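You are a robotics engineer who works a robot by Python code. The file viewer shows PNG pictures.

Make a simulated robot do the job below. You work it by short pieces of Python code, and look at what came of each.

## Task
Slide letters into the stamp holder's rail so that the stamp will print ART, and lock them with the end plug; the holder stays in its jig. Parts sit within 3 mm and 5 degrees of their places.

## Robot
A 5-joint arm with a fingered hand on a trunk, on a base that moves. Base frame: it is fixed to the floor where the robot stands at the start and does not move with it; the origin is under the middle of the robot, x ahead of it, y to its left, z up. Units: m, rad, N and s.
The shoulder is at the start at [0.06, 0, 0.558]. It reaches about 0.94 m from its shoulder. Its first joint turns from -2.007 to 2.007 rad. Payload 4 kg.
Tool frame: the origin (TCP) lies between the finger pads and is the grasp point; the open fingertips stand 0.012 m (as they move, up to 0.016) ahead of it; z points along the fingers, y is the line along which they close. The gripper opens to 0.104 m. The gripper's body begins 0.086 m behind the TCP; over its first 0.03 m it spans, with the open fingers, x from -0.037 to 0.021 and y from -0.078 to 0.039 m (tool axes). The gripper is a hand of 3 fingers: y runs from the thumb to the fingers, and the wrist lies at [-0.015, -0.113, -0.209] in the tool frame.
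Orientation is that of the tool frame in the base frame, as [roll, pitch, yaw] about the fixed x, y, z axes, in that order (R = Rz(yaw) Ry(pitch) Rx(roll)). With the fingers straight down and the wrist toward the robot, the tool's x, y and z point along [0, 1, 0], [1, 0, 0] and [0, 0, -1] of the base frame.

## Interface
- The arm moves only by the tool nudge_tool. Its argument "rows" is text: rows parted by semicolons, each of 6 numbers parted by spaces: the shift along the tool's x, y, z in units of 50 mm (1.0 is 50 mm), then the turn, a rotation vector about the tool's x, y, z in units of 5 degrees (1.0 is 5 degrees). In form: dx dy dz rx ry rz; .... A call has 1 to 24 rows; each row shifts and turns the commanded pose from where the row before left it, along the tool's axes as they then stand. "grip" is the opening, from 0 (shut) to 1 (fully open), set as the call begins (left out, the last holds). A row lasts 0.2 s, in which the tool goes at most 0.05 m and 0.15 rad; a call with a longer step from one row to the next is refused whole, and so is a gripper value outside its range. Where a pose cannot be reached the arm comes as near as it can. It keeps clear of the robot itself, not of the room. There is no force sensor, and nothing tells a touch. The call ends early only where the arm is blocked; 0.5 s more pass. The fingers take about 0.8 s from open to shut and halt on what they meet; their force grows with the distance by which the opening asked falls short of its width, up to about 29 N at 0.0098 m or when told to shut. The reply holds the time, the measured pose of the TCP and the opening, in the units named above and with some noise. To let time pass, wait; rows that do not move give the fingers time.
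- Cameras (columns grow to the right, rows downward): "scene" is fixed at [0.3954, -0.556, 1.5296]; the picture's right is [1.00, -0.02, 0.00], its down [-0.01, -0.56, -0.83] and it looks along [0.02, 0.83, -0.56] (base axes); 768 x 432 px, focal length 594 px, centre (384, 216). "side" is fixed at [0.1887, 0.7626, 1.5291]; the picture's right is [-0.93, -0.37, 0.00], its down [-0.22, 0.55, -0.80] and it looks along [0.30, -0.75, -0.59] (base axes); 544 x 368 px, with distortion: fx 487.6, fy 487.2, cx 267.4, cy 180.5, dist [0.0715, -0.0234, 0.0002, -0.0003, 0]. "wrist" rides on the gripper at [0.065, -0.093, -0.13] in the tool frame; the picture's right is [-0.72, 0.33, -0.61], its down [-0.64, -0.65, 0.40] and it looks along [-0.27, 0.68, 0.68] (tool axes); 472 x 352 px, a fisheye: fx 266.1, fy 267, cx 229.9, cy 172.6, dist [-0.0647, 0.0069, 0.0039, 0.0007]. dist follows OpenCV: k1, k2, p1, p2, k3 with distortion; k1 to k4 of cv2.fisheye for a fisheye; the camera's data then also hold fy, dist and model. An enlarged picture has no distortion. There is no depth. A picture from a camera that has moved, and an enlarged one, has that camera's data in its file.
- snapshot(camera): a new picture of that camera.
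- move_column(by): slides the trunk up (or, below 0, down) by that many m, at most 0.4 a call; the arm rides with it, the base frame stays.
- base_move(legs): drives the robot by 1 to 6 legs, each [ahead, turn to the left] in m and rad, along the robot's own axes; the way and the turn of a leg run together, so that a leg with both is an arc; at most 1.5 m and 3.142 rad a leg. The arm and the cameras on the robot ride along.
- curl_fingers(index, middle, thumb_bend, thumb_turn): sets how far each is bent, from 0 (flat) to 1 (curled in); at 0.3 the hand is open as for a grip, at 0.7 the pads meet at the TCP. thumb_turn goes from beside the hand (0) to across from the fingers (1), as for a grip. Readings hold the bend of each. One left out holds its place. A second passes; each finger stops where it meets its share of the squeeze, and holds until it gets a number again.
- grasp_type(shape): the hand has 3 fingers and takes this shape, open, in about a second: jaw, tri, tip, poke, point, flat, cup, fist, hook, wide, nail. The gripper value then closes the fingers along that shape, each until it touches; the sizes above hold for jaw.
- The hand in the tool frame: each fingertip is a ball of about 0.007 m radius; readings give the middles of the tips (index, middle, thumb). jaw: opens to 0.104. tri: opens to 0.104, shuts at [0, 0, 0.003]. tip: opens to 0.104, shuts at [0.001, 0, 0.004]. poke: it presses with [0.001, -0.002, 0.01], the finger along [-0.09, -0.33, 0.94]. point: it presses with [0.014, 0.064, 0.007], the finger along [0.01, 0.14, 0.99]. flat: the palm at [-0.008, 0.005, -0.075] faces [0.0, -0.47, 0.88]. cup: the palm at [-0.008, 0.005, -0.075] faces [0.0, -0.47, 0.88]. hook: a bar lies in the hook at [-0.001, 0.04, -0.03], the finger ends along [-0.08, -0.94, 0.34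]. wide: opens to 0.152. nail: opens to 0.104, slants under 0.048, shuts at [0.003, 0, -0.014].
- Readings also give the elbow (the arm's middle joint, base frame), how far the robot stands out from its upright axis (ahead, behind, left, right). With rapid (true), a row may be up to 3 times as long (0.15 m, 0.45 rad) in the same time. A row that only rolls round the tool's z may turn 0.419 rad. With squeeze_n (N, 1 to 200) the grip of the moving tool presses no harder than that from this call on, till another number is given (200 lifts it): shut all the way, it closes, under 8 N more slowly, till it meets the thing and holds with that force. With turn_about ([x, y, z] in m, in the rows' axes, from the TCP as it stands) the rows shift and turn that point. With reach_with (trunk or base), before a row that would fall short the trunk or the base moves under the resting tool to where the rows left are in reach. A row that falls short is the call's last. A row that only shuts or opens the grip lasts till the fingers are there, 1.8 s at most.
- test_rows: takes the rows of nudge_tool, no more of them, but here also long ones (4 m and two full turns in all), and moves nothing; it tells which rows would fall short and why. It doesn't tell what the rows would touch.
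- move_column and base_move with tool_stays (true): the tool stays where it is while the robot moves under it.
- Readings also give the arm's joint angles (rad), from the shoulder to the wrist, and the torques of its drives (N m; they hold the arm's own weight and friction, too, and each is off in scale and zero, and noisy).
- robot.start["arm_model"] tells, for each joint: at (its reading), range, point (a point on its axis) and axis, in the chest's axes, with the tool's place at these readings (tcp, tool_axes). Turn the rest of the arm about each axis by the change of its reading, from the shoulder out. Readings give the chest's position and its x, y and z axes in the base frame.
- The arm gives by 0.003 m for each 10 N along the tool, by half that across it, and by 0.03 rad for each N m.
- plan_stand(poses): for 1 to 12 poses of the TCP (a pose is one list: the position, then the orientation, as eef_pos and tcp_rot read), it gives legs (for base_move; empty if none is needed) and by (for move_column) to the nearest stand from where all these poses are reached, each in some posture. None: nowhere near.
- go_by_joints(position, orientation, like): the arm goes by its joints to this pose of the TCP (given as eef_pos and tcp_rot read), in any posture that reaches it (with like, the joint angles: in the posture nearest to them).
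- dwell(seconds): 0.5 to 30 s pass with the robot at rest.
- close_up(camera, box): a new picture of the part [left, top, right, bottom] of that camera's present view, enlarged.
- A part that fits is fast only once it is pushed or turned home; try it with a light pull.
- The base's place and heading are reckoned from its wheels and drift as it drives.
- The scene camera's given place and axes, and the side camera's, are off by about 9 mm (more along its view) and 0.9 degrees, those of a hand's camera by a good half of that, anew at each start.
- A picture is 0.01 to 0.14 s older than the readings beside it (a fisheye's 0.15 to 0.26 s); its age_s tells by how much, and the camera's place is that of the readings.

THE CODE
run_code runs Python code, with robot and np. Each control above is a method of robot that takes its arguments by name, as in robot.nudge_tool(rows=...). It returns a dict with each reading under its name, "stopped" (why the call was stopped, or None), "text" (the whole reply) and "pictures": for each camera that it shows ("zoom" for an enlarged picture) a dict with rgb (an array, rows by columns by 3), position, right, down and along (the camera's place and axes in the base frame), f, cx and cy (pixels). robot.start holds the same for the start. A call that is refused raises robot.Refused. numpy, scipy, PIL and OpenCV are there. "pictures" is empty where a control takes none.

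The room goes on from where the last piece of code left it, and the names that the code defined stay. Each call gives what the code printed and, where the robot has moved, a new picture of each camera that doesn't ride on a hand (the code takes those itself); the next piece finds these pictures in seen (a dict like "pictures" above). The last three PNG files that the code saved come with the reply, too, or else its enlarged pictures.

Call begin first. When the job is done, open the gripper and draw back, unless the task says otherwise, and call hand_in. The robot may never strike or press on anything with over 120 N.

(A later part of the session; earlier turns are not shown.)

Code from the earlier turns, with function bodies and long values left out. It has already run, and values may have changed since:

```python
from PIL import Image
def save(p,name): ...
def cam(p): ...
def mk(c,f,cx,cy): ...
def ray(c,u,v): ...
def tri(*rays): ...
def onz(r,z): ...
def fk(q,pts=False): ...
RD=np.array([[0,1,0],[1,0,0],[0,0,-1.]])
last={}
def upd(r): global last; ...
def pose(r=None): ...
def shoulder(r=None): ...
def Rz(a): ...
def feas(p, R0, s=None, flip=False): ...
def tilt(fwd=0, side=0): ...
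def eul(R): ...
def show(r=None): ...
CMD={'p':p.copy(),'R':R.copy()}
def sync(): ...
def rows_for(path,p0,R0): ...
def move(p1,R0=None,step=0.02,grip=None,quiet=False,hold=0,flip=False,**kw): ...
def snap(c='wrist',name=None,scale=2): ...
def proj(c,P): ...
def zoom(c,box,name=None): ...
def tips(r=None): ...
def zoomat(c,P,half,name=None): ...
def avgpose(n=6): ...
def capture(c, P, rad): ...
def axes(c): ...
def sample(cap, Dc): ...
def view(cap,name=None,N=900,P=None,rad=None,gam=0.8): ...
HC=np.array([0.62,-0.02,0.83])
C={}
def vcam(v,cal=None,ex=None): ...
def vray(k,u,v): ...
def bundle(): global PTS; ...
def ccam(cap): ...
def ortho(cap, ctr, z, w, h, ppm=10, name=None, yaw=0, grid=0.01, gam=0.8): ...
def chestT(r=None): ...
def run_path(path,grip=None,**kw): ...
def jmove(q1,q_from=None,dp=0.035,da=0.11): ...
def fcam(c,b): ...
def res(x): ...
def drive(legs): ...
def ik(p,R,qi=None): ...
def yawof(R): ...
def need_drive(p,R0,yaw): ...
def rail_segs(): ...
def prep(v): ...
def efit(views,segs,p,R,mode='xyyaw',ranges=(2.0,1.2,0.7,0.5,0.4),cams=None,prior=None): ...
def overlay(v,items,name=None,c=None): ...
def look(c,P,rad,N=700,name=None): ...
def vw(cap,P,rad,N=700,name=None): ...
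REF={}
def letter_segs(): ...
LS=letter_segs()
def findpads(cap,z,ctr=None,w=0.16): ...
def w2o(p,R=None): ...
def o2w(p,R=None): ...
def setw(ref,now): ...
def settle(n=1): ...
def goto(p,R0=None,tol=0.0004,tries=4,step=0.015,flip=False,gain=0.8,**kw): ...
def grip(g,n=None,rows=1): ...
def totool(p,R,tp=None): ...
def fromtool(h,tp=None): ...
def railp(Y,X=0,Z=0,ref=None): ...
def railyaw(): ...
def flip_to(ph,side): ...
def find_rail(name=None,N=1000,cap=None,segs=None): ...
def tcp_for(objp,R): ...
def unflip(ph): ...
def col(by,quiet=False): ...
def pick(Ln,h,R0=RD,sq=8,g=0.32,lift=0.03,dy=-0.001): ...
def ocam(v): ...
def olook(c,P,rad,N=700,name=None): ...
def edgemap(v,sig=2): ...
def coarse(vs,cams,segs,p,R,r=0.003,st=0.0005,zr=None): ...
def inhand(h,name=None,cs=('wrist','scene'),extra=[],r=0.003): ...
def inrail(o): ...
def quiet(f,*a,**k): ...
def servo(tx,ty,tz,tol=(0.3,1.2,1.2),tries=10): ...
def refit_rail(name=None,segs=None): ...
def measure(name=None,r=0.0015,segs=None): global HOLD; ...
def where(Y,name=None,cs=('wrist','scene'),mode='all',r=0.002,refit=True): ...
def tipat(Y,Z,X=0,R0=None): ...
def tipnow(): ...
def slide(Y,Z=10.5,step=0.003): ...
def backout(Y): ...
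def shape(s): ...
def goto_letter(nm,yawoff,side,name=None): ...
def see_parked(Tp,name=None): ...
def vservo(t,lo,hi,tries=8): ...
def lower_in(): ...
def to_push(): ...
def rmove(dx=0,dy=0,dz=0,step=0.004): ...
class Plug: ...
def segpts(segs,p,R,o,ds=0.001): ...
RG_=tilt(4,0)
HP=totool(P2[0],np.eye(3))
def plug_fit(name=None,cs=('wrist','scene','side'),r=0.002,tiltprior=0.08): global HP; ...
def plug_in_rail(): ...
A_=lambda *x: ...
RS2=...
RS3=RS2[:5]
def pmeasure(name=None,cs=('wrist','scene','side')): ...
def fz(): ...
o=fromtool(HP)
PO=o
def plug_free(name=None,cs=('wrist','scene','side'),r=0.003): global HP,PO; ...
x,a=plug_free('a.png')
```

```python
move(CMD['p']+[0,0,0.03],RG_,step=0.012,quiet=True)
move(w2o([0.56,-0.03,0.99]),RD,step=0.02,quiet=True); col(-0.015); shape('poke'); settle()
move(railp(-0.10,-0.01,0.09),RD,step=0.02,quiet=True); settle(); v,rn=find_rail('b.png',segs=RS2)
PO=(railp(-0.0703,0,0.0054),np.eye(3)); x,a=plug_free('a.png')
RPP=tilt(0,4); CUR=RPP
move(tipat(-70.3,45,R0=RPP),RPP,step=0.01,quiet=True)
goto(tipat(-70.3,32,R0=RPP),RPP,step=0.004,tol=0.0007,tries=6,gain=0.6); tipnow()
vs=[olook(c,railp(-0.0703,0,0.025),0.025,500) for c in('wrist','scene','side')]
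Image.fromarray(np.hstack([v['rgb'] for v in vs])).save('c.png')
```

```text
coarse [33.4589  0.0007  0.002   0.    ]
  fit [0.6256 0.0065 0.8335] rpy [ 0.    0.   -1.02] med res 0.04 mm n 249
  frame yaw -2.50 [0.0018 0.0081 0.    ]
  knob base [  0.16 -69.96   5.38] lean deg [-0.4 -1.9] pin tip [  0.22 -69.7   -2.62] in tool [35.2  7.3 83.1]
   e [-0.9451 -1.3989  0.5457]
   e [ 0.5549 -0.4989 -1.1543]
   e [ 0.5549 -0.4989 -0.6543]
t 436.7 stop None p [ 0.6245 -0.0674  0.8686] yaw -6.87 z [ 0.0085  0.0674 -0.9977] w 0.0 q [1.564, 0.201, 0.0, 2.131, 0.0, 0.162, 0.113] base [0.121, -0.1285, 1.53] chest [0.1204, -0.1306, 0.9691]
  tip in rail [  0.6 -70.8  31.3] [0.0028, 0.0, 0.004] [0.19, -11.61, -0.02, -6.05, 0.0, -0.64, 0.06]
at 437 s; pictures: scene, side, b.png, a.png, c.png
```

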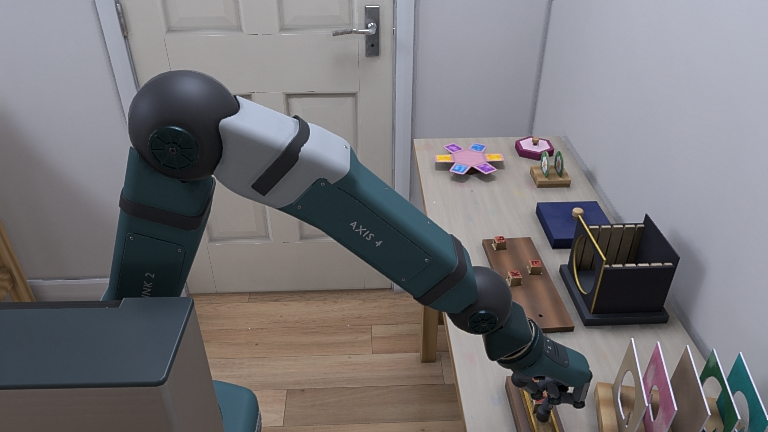

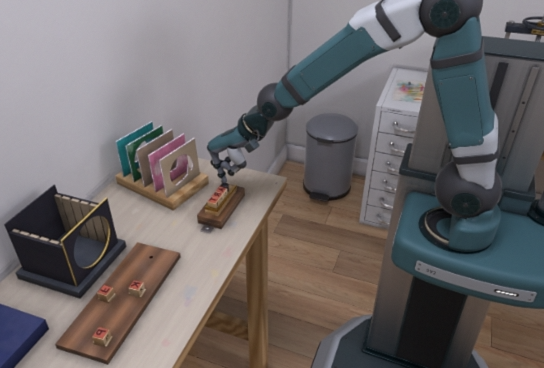

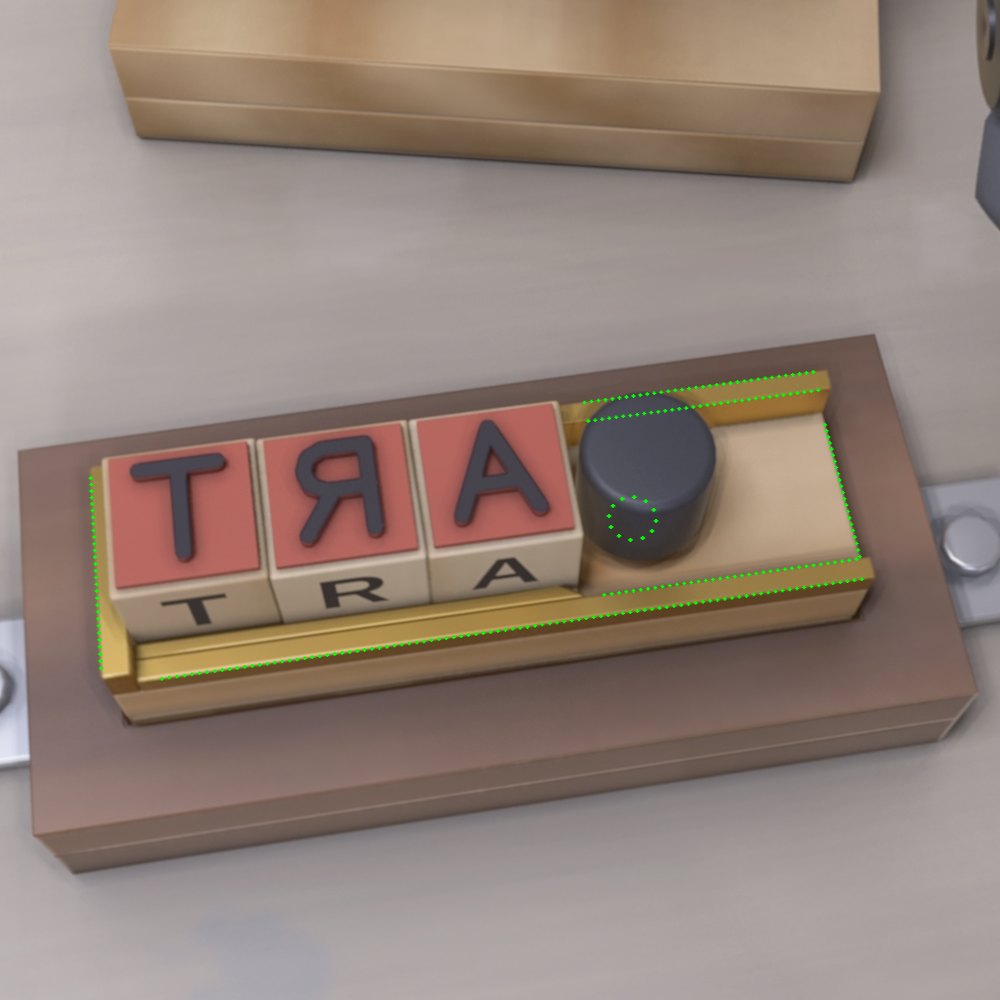

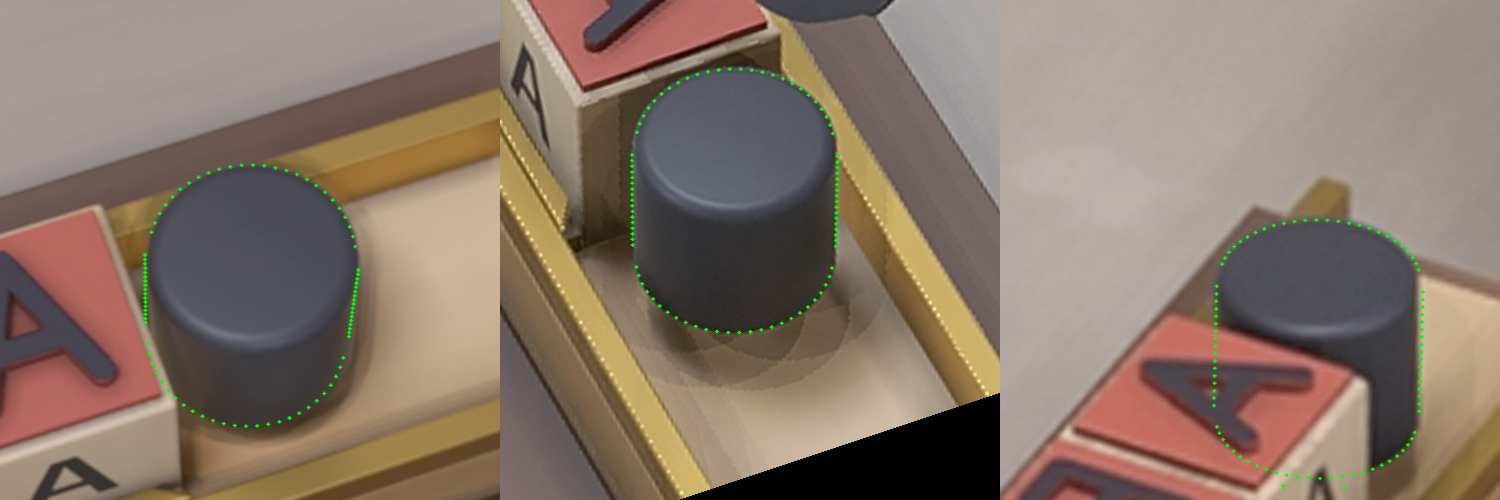

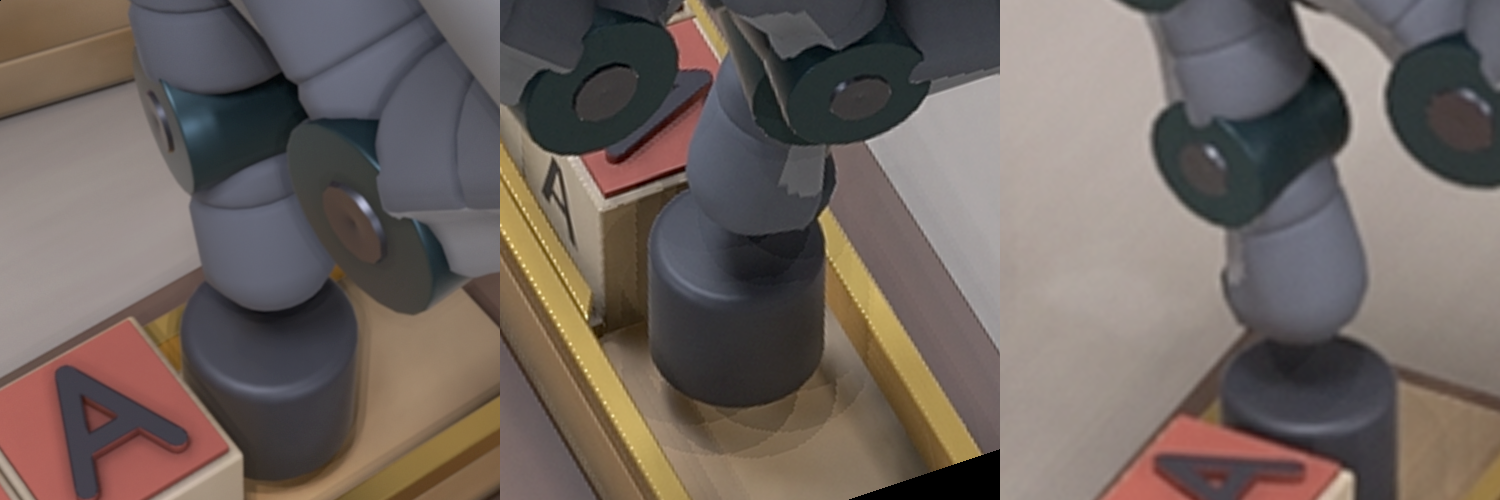

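```python
rmove(dx=-1.8); tipnow()
def plug_z(z0,name=None):
    p=railp(-0.070,0,z0/1000); vs=[olook(c,p+[0,0,0.008],0.022,500) for c in('scene','wrist')]; c=ocam(vs[0]); best=[]
    P,_,_=segpts(Plug(),p,np.eye(3),c['position']); P=P[26:52]; G=edgemap(vs[0],1.5)
    for z in np.arange(-1,7,0.1):
        s=max(G[tuple(np.clip(proj(c,railp(-0.070,dx/1000,z/1000)+P),0,499).round().astype(int).T[::-1])].mean() for dx in(-.4,-.2,0,.2,.4)); best.append((s,z))
    z=max(best)[1]
    if name: Image.fromarray(np.hstack([overlay(vs[0],[(Plug(),railp(-0.070,0,z/1000),np.eye(3))],c=c),vs[1]['rgb']])).save(name)
    return z
z=plug_z(5.4); print('z',z,fz())
for i in range(9):
    col(-0.0025); settle(); z=plug_z(z,'a.png'); print(i,'plug z %.1f'%z,fz(),end=''); tipnow()
    if last['stopped'] or z<0.6 or fz()[0]>24: break
```

```text
tip in rail [ -1.3 -69.7  31.9] [0.0028, 0.0, 0.004] [-0.05, -11.54, 0.08, -5.96, 0.0, -0.61, 0.03]
z 4.999999999999998 (-0.4, 0.1)
0 plug z 5.0 (-0.6, -0.3)  tip in rail [ -1.8 -70.3  30.8] [0.0028, 0.0, 0.004] [0.17, -11.65, 0.1, -6.11, 0.02, -0.64, 0.04]
1 plug z 4.7 (1.9, 2.6)  tip in rail [ -2.9 -70.8  29.8] [0.0018, -0.0013, 0.0028] [0.24, -10.41, 0.03, -4.9, 0.02, -0.24, -0.01]
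2 plug z 3.6 (6.3, 6.4)  tip in rail [  1.9 -70.6  28. ] [0.0019, 0.0028, 0.0042] [0.31, -8.21, -0.01, -3.26, 0.01, 0.33, -0.07]
3 plug z 3.3 (7.5, 8.1)  tip in rail [ -1.8 -70.7  26.1] [0.0022, -0.0009, 0.0036] [0.43, -7.58, 0.06, -2.52, 0.02, 0.47, -0.13]
4 plug z 0.3 (7.7, 6.6)  tip in rail [ -1.  -70.8  23.7] [0.002, 0.0008, 0.0028] [0.57, -7.51, 0.23, -3.15, 0.02, 0.17, -0.1]
at 444 s; pictures: scene, side, a.png
```

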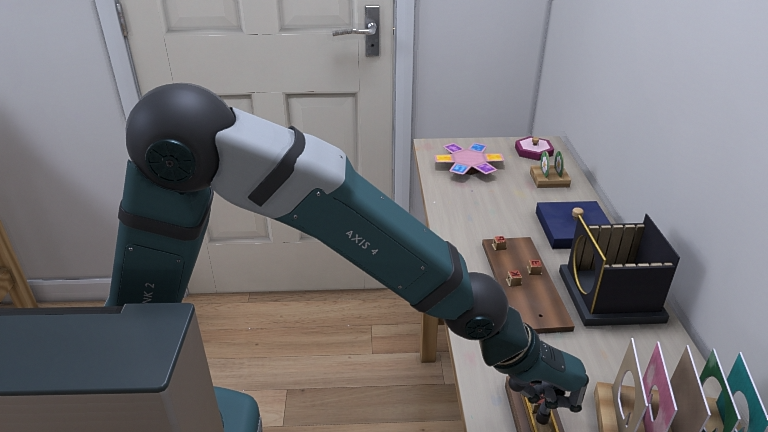

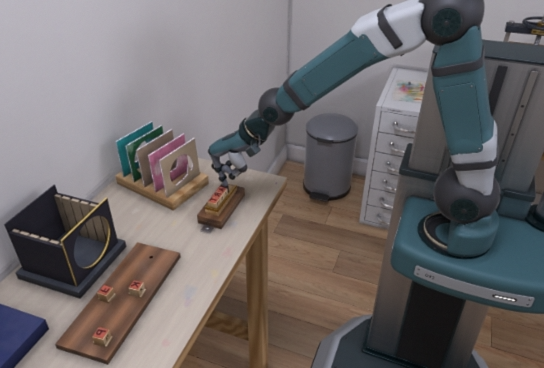

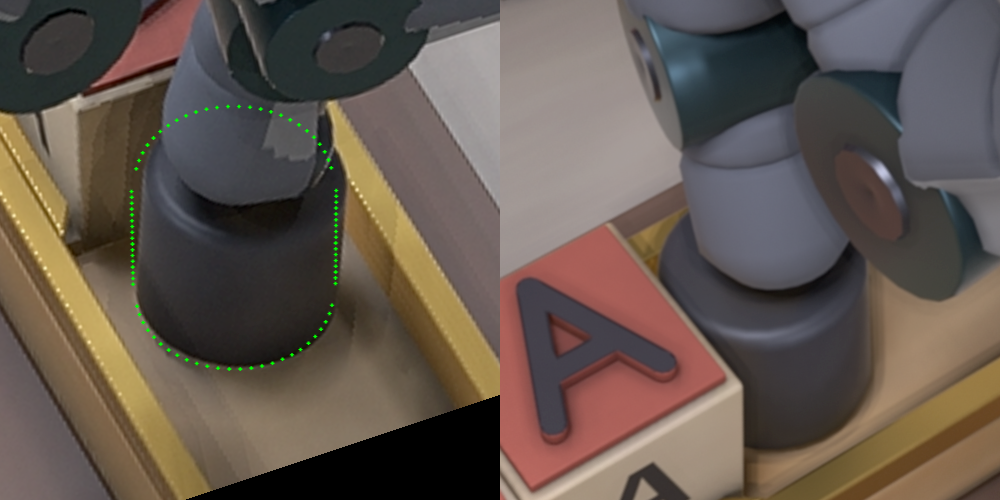

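```python
for i in range(4):
    col(-0.002); settle(); z=plug_z(z,'b.png'); print(i,'plug z %.1f'%z,fz(),end=''); tipnow()
    if last['stopped'] or fz()[0]>15: break
col(0.012); col(0.025); settle()
move(railp(-0.10,-0.01,0.09),RD,step=0.012,quiet=True); settle(); v,rn=find_rail('c.png',segs=RS2[:6])
PO=(railp(-0.070,0,0.0),np.eye(3)); HP=totool(*PO); x,a=plug_fit('a.png',r=0.002)
```

```text
0 plug z 0.2 (11.1, 9.8)  tip in rail [ -0.1 -71.   23.2] [0.0021, 0.001, 0.0033] [0.56, -5.82, 0.21, -1.8, 0.01, 0.72, -0.16]
1 plug z -0.0 (14.6, 13.0)  tip in rail [ -1.6 -69.3  23.6] [0.0028, -0.0003, 0.0032] [0.51, -4.05, 0.1, -0.39, 0.03, 1.18, -0.19]
2 plug z -0.4 (18.6, 15.0)  tip in rail [ -1.7 -72.1  25.1] [0.0015, -0.0013, 0.0013] [0.26, -2.04, 0.22, 0.47, 0.02, 1.57, -0.22]
  coarse [37.6143 -0.      0.001   0.    ]
  fit [0.6252 0.0077 0.8335] rpy [ 0.    0.   -0.88] med res 0.03 mm n 251
  frame yaw -2.36 [0.0014 0.0078 0.    ]
  knob base [ -0.09 -70.51  -0.04] lean deg [0.  1.5] pin tip [ -0.09 -70.71  -8.04] in tool [34.7  6.4 88.9]
at 452 s; pictures: scene, side, b.png, c.png, a.png
```

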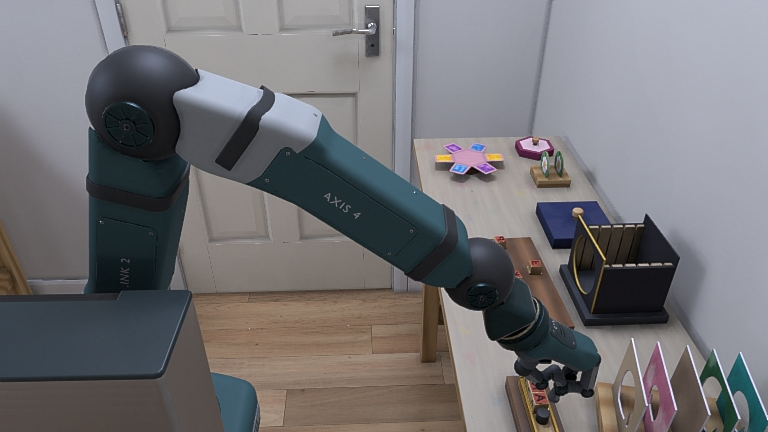

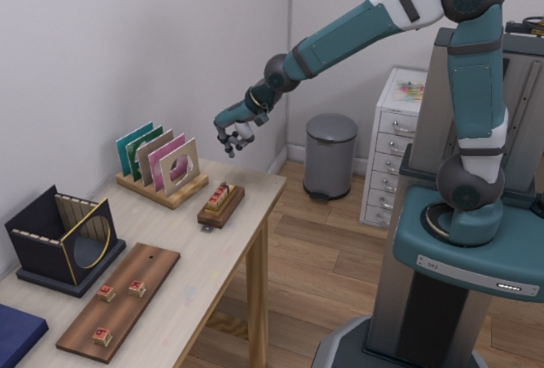

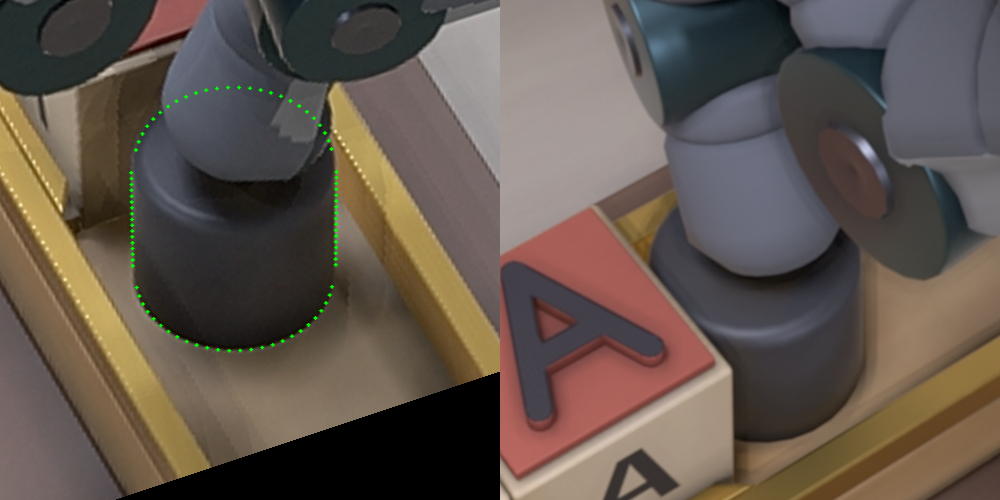

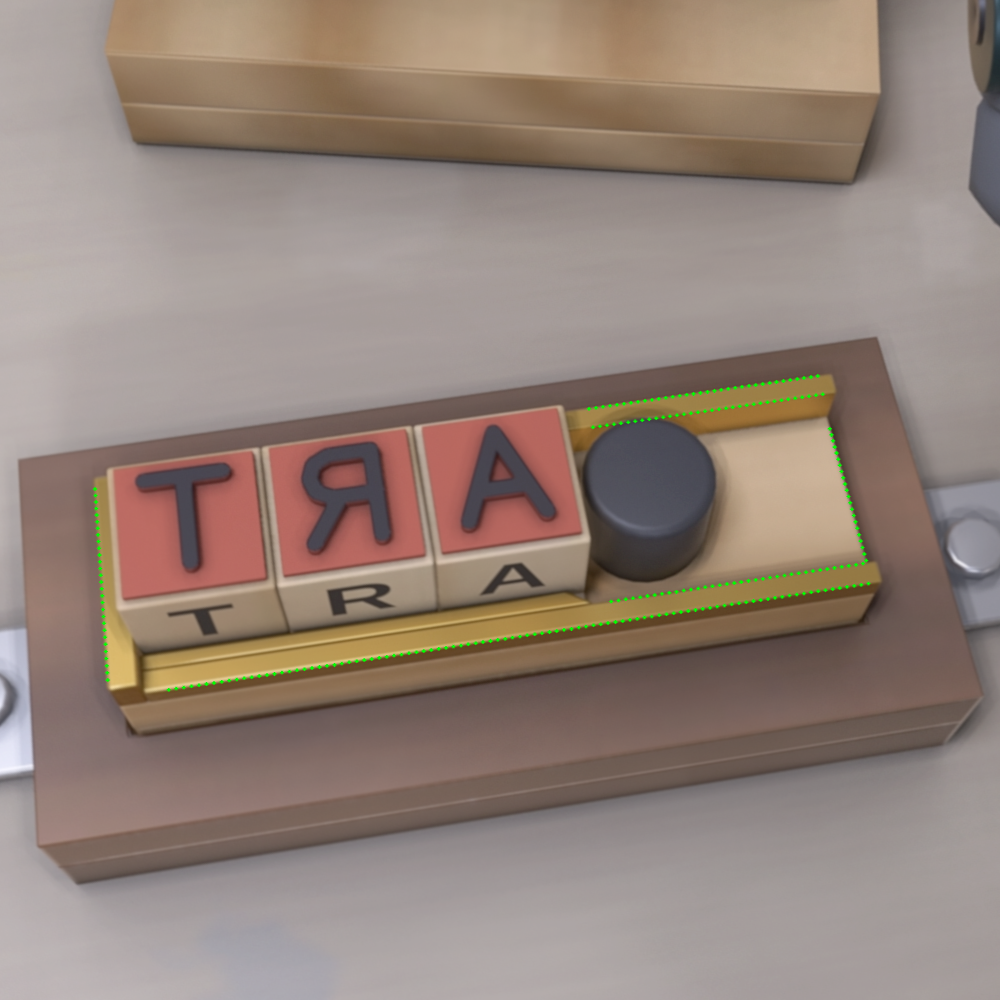

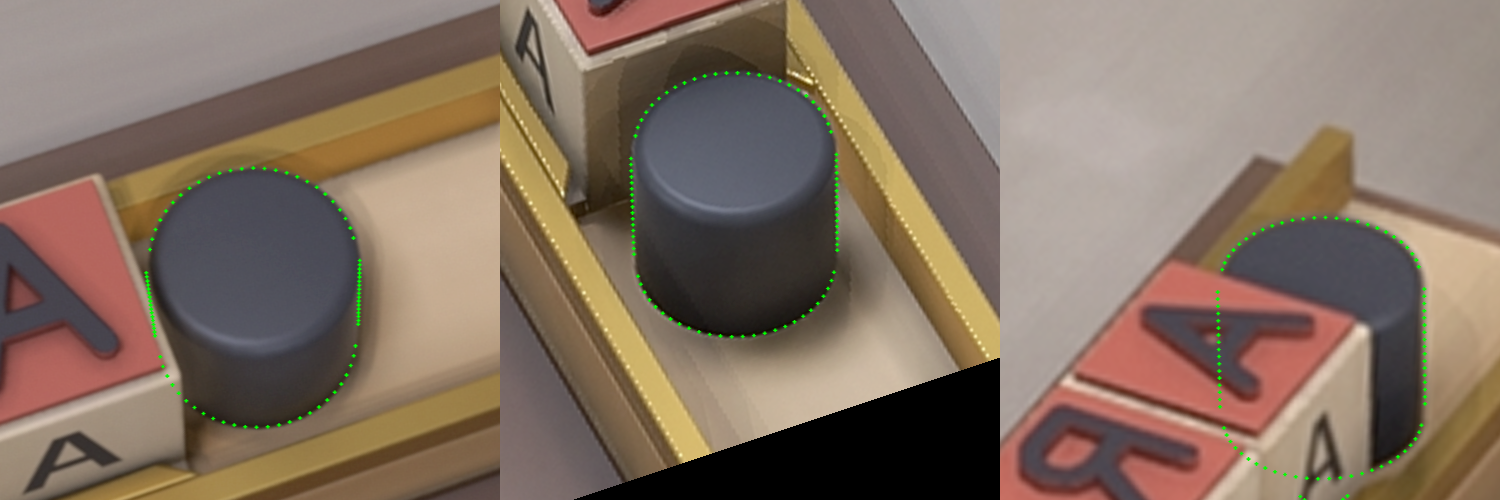

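```python
for Y in(-10,-30,-50): where(Y,None,cs=('wrist','side'),mode='xyzyaw',refit=False)
im,_=ortho(v['cap'],railp(-0.045),0.8335+0.021,0.12,0.05,8,None,np.radians(railyaw()))
Image.fromarray(np.vstack([im,im[:,::-1]])).save('a.png')
move(CMD['p']+[0,0,0.04],RD,step=0.015,quiet=True)
move(w2o([0.50,-0.02,1.06]),RD,step=0.025,quiet=True)
shape('jaw'); grip(1.0)
move(w2o([0.47,-0.02,1.12]),RD,step=0.025); settle()
for nm in 'KFP':
    p,R=REF[nm]; r0=quiet(efit,[vw(C['ts'],p+[0,0,0.01],0.025)],LS,p,R); r1=quiet(efit,[look('scene',p+[0,0,0.01],0.025)],LS,*r0); print(nm,'moved mm',((r1[0]-r0[0])*1000).round(1))
a=robot.start['pictures']['scene']['rgb'][120:432,400:768]; b=snap('scene')['rgb'][120:432,400:768]
Image.fromarray(np.hstack([a,b])).resize((1472,624),Image.LANCZOS).save('b.png')
look('side',HC,0.08,800,'c.png');
```

```text
in rail mm [  0.05 -10.21   0.86] rpy [0.   0.   0.37]
  in rail mm [  0.15 -30.3    0.96] rpy [ 0.    0.   -0.26]
  in rail mm [ -0.13 -50.38   0.94] rpy [ 0.    0.   -0.88]
grip None 0.1039 [[0.0065, 0.0582, 0.0035], [-0.0102, 0.0585, 0.0046], [-0.0002, -0.0603, 0.002]] [0.5174, -0.0427, 1.0472]
t 457.0 stop None p [ 0.5171 -0.0431  1.0481] yaw 2.07 z [ 0.0017 -0.0029 -1.    ] w 0.1039 q [1.499, -0.312, 0.0, 2.161, 0.0, 0.648, -0.005] base [0.121, -0.1285, 1.53] chest [0.1187, -0.1309, 0.9856]
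   err mm [ 46.8894 -11.5508 -71.9   ] deg [-0.1668 -0.1002 -1.8981]
K moved mm [ 0.  -0.3  0. ]
F moved mm [-0.1  0.1  0. ]
P moved mm [1.6 0.5 0. ]
at 458 s; pictures: scene, side, a.png, b.png, c.png
```

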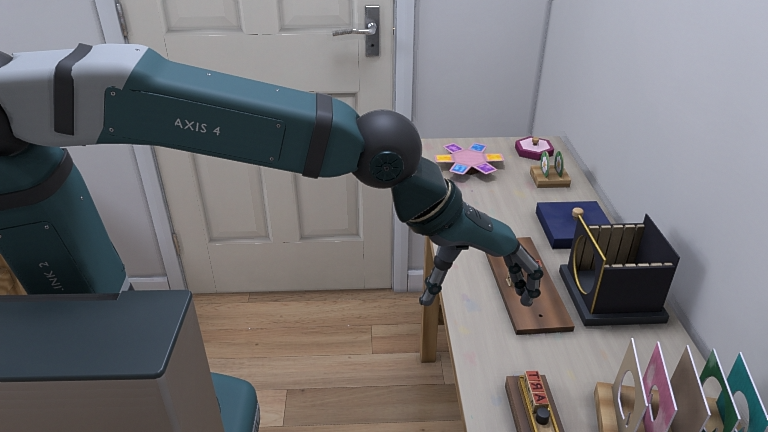

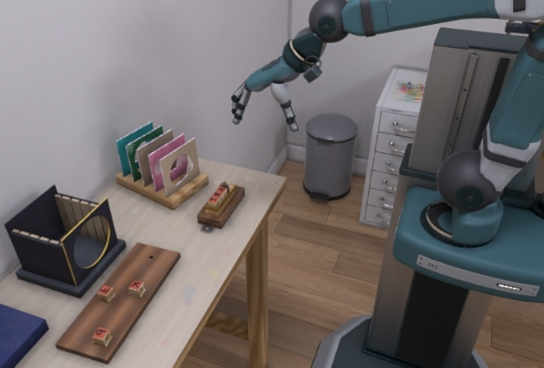

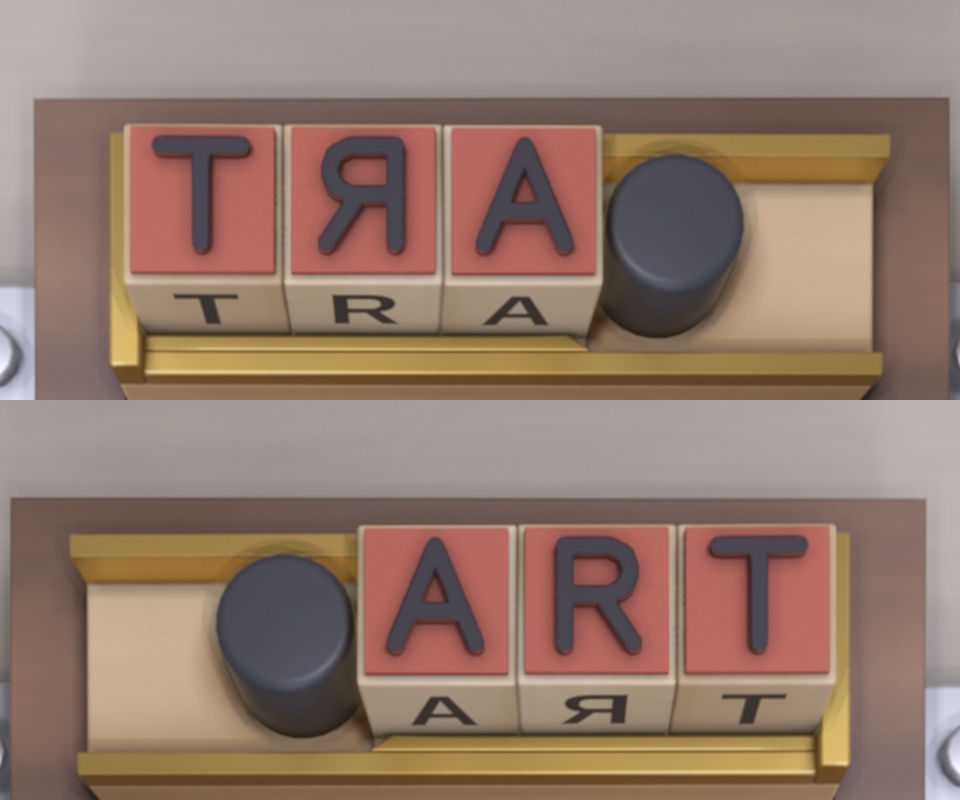

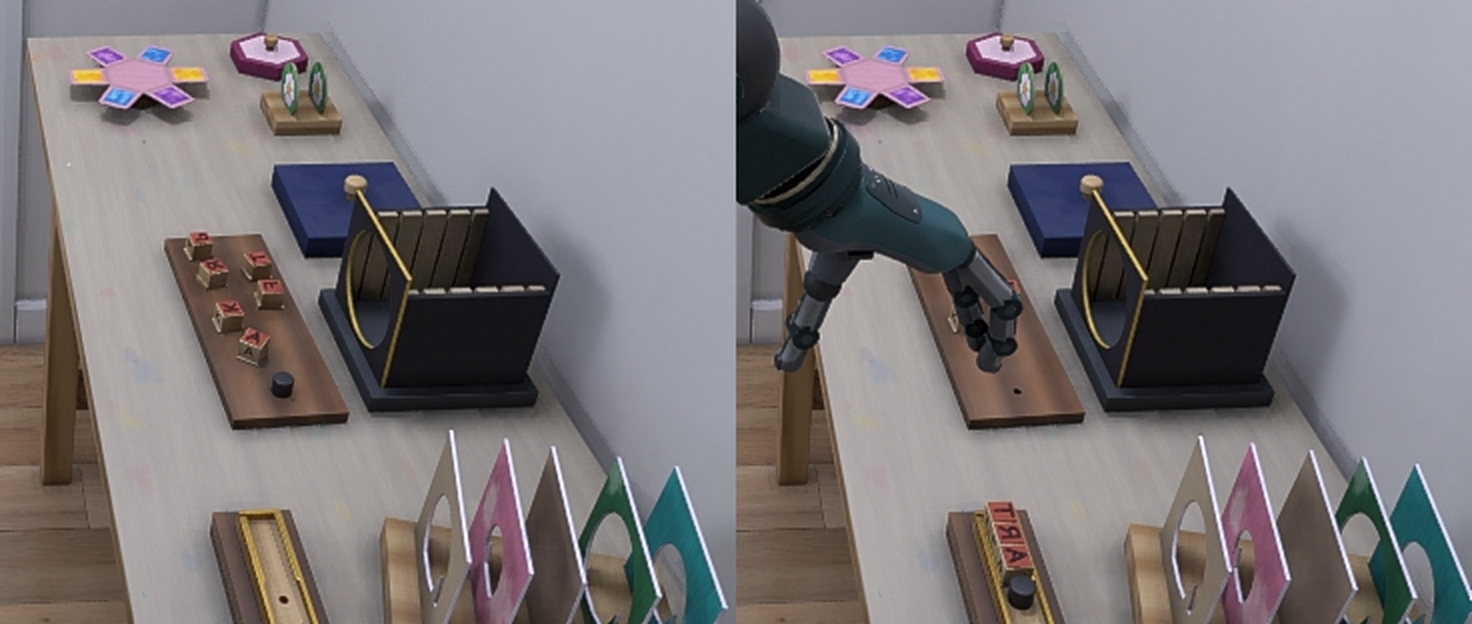

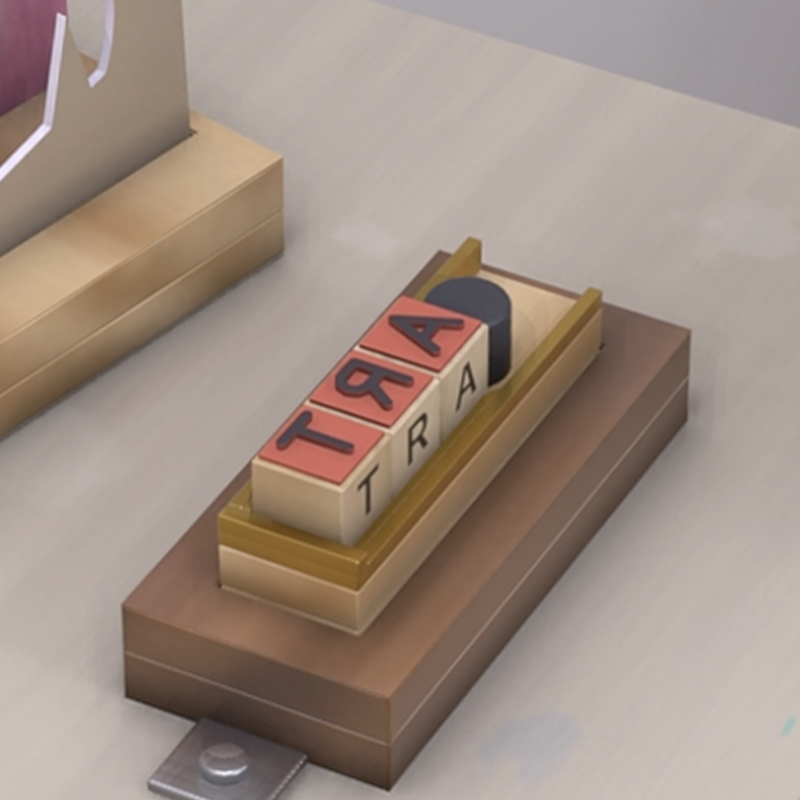

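```python
sync(); col(0.15); settle(); show()
for nm in 'KFP':
    p,R=REF[nm]; r0=quiet(efit,[vw(C['td'],p+[0,0,0.01],0.025)],LS,p,R); r1=quiet(efit,[look('side',p+[0,0,0.01],0.025)],LS,*r0); print(nm,'moved mm',((r1[0]-r0[0])*1000).round(1))
look('scene',HC+[0,0.0,0.005],0.06,800,'a.png');
```

```text
t 460.4 stop None p [ 0.5161 -0.0429  1.1989] yaw 2.07 z [ 0.0017 -0.0029 -1.    ] w 0.1039 q [1.497, -0.311, 0.0, 2.162, 0.0, 0.646, -0.005] base [0.121, -0.1285, 1.53] chest [0.1191, -0.1317, 1.1365]
K moved mm [0. 0. 0.]
F moved mm [-0.  0.  0.]
P moved mm [-0.   0.1  0. ]
at 460 s; pictures: scene, side, a.png
```

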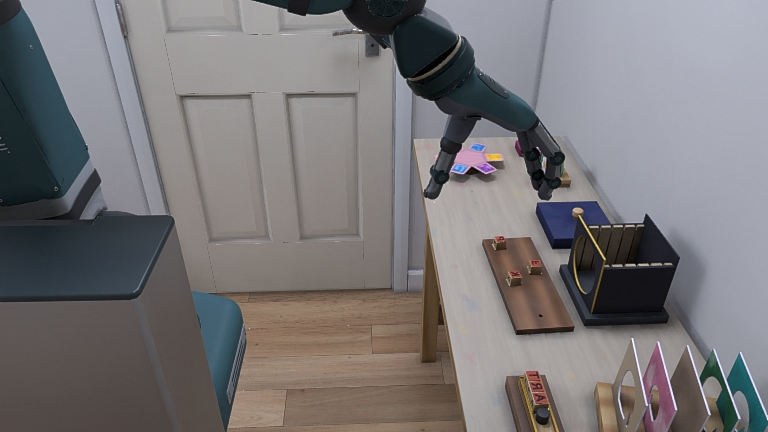

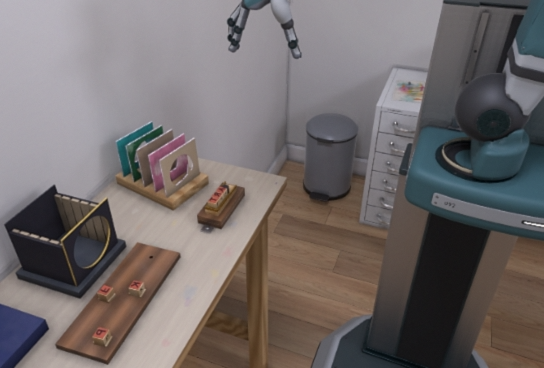

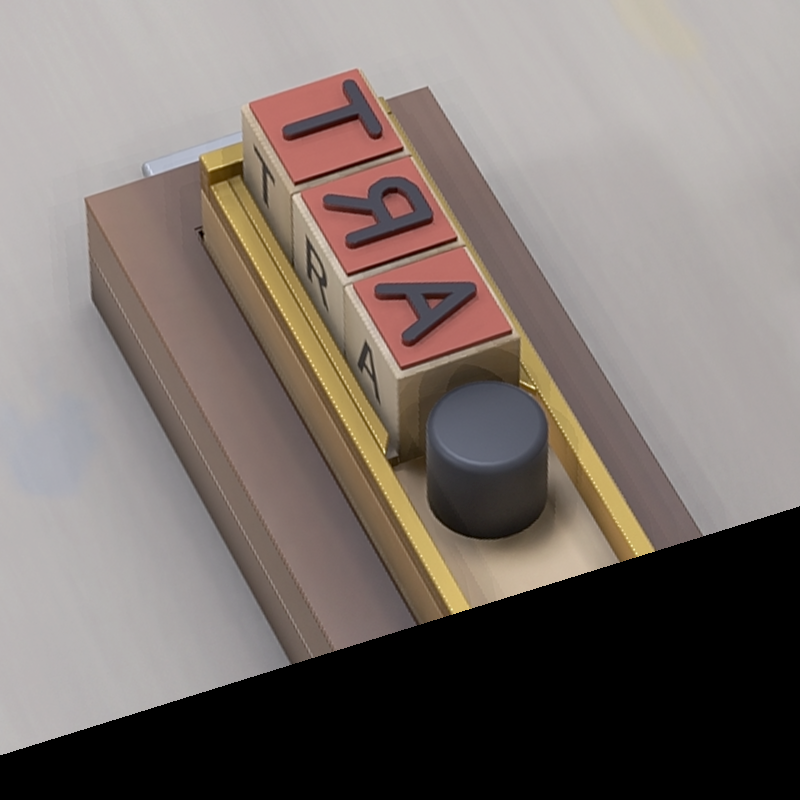

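Request:
hand_in()

```text
Handed in.
```

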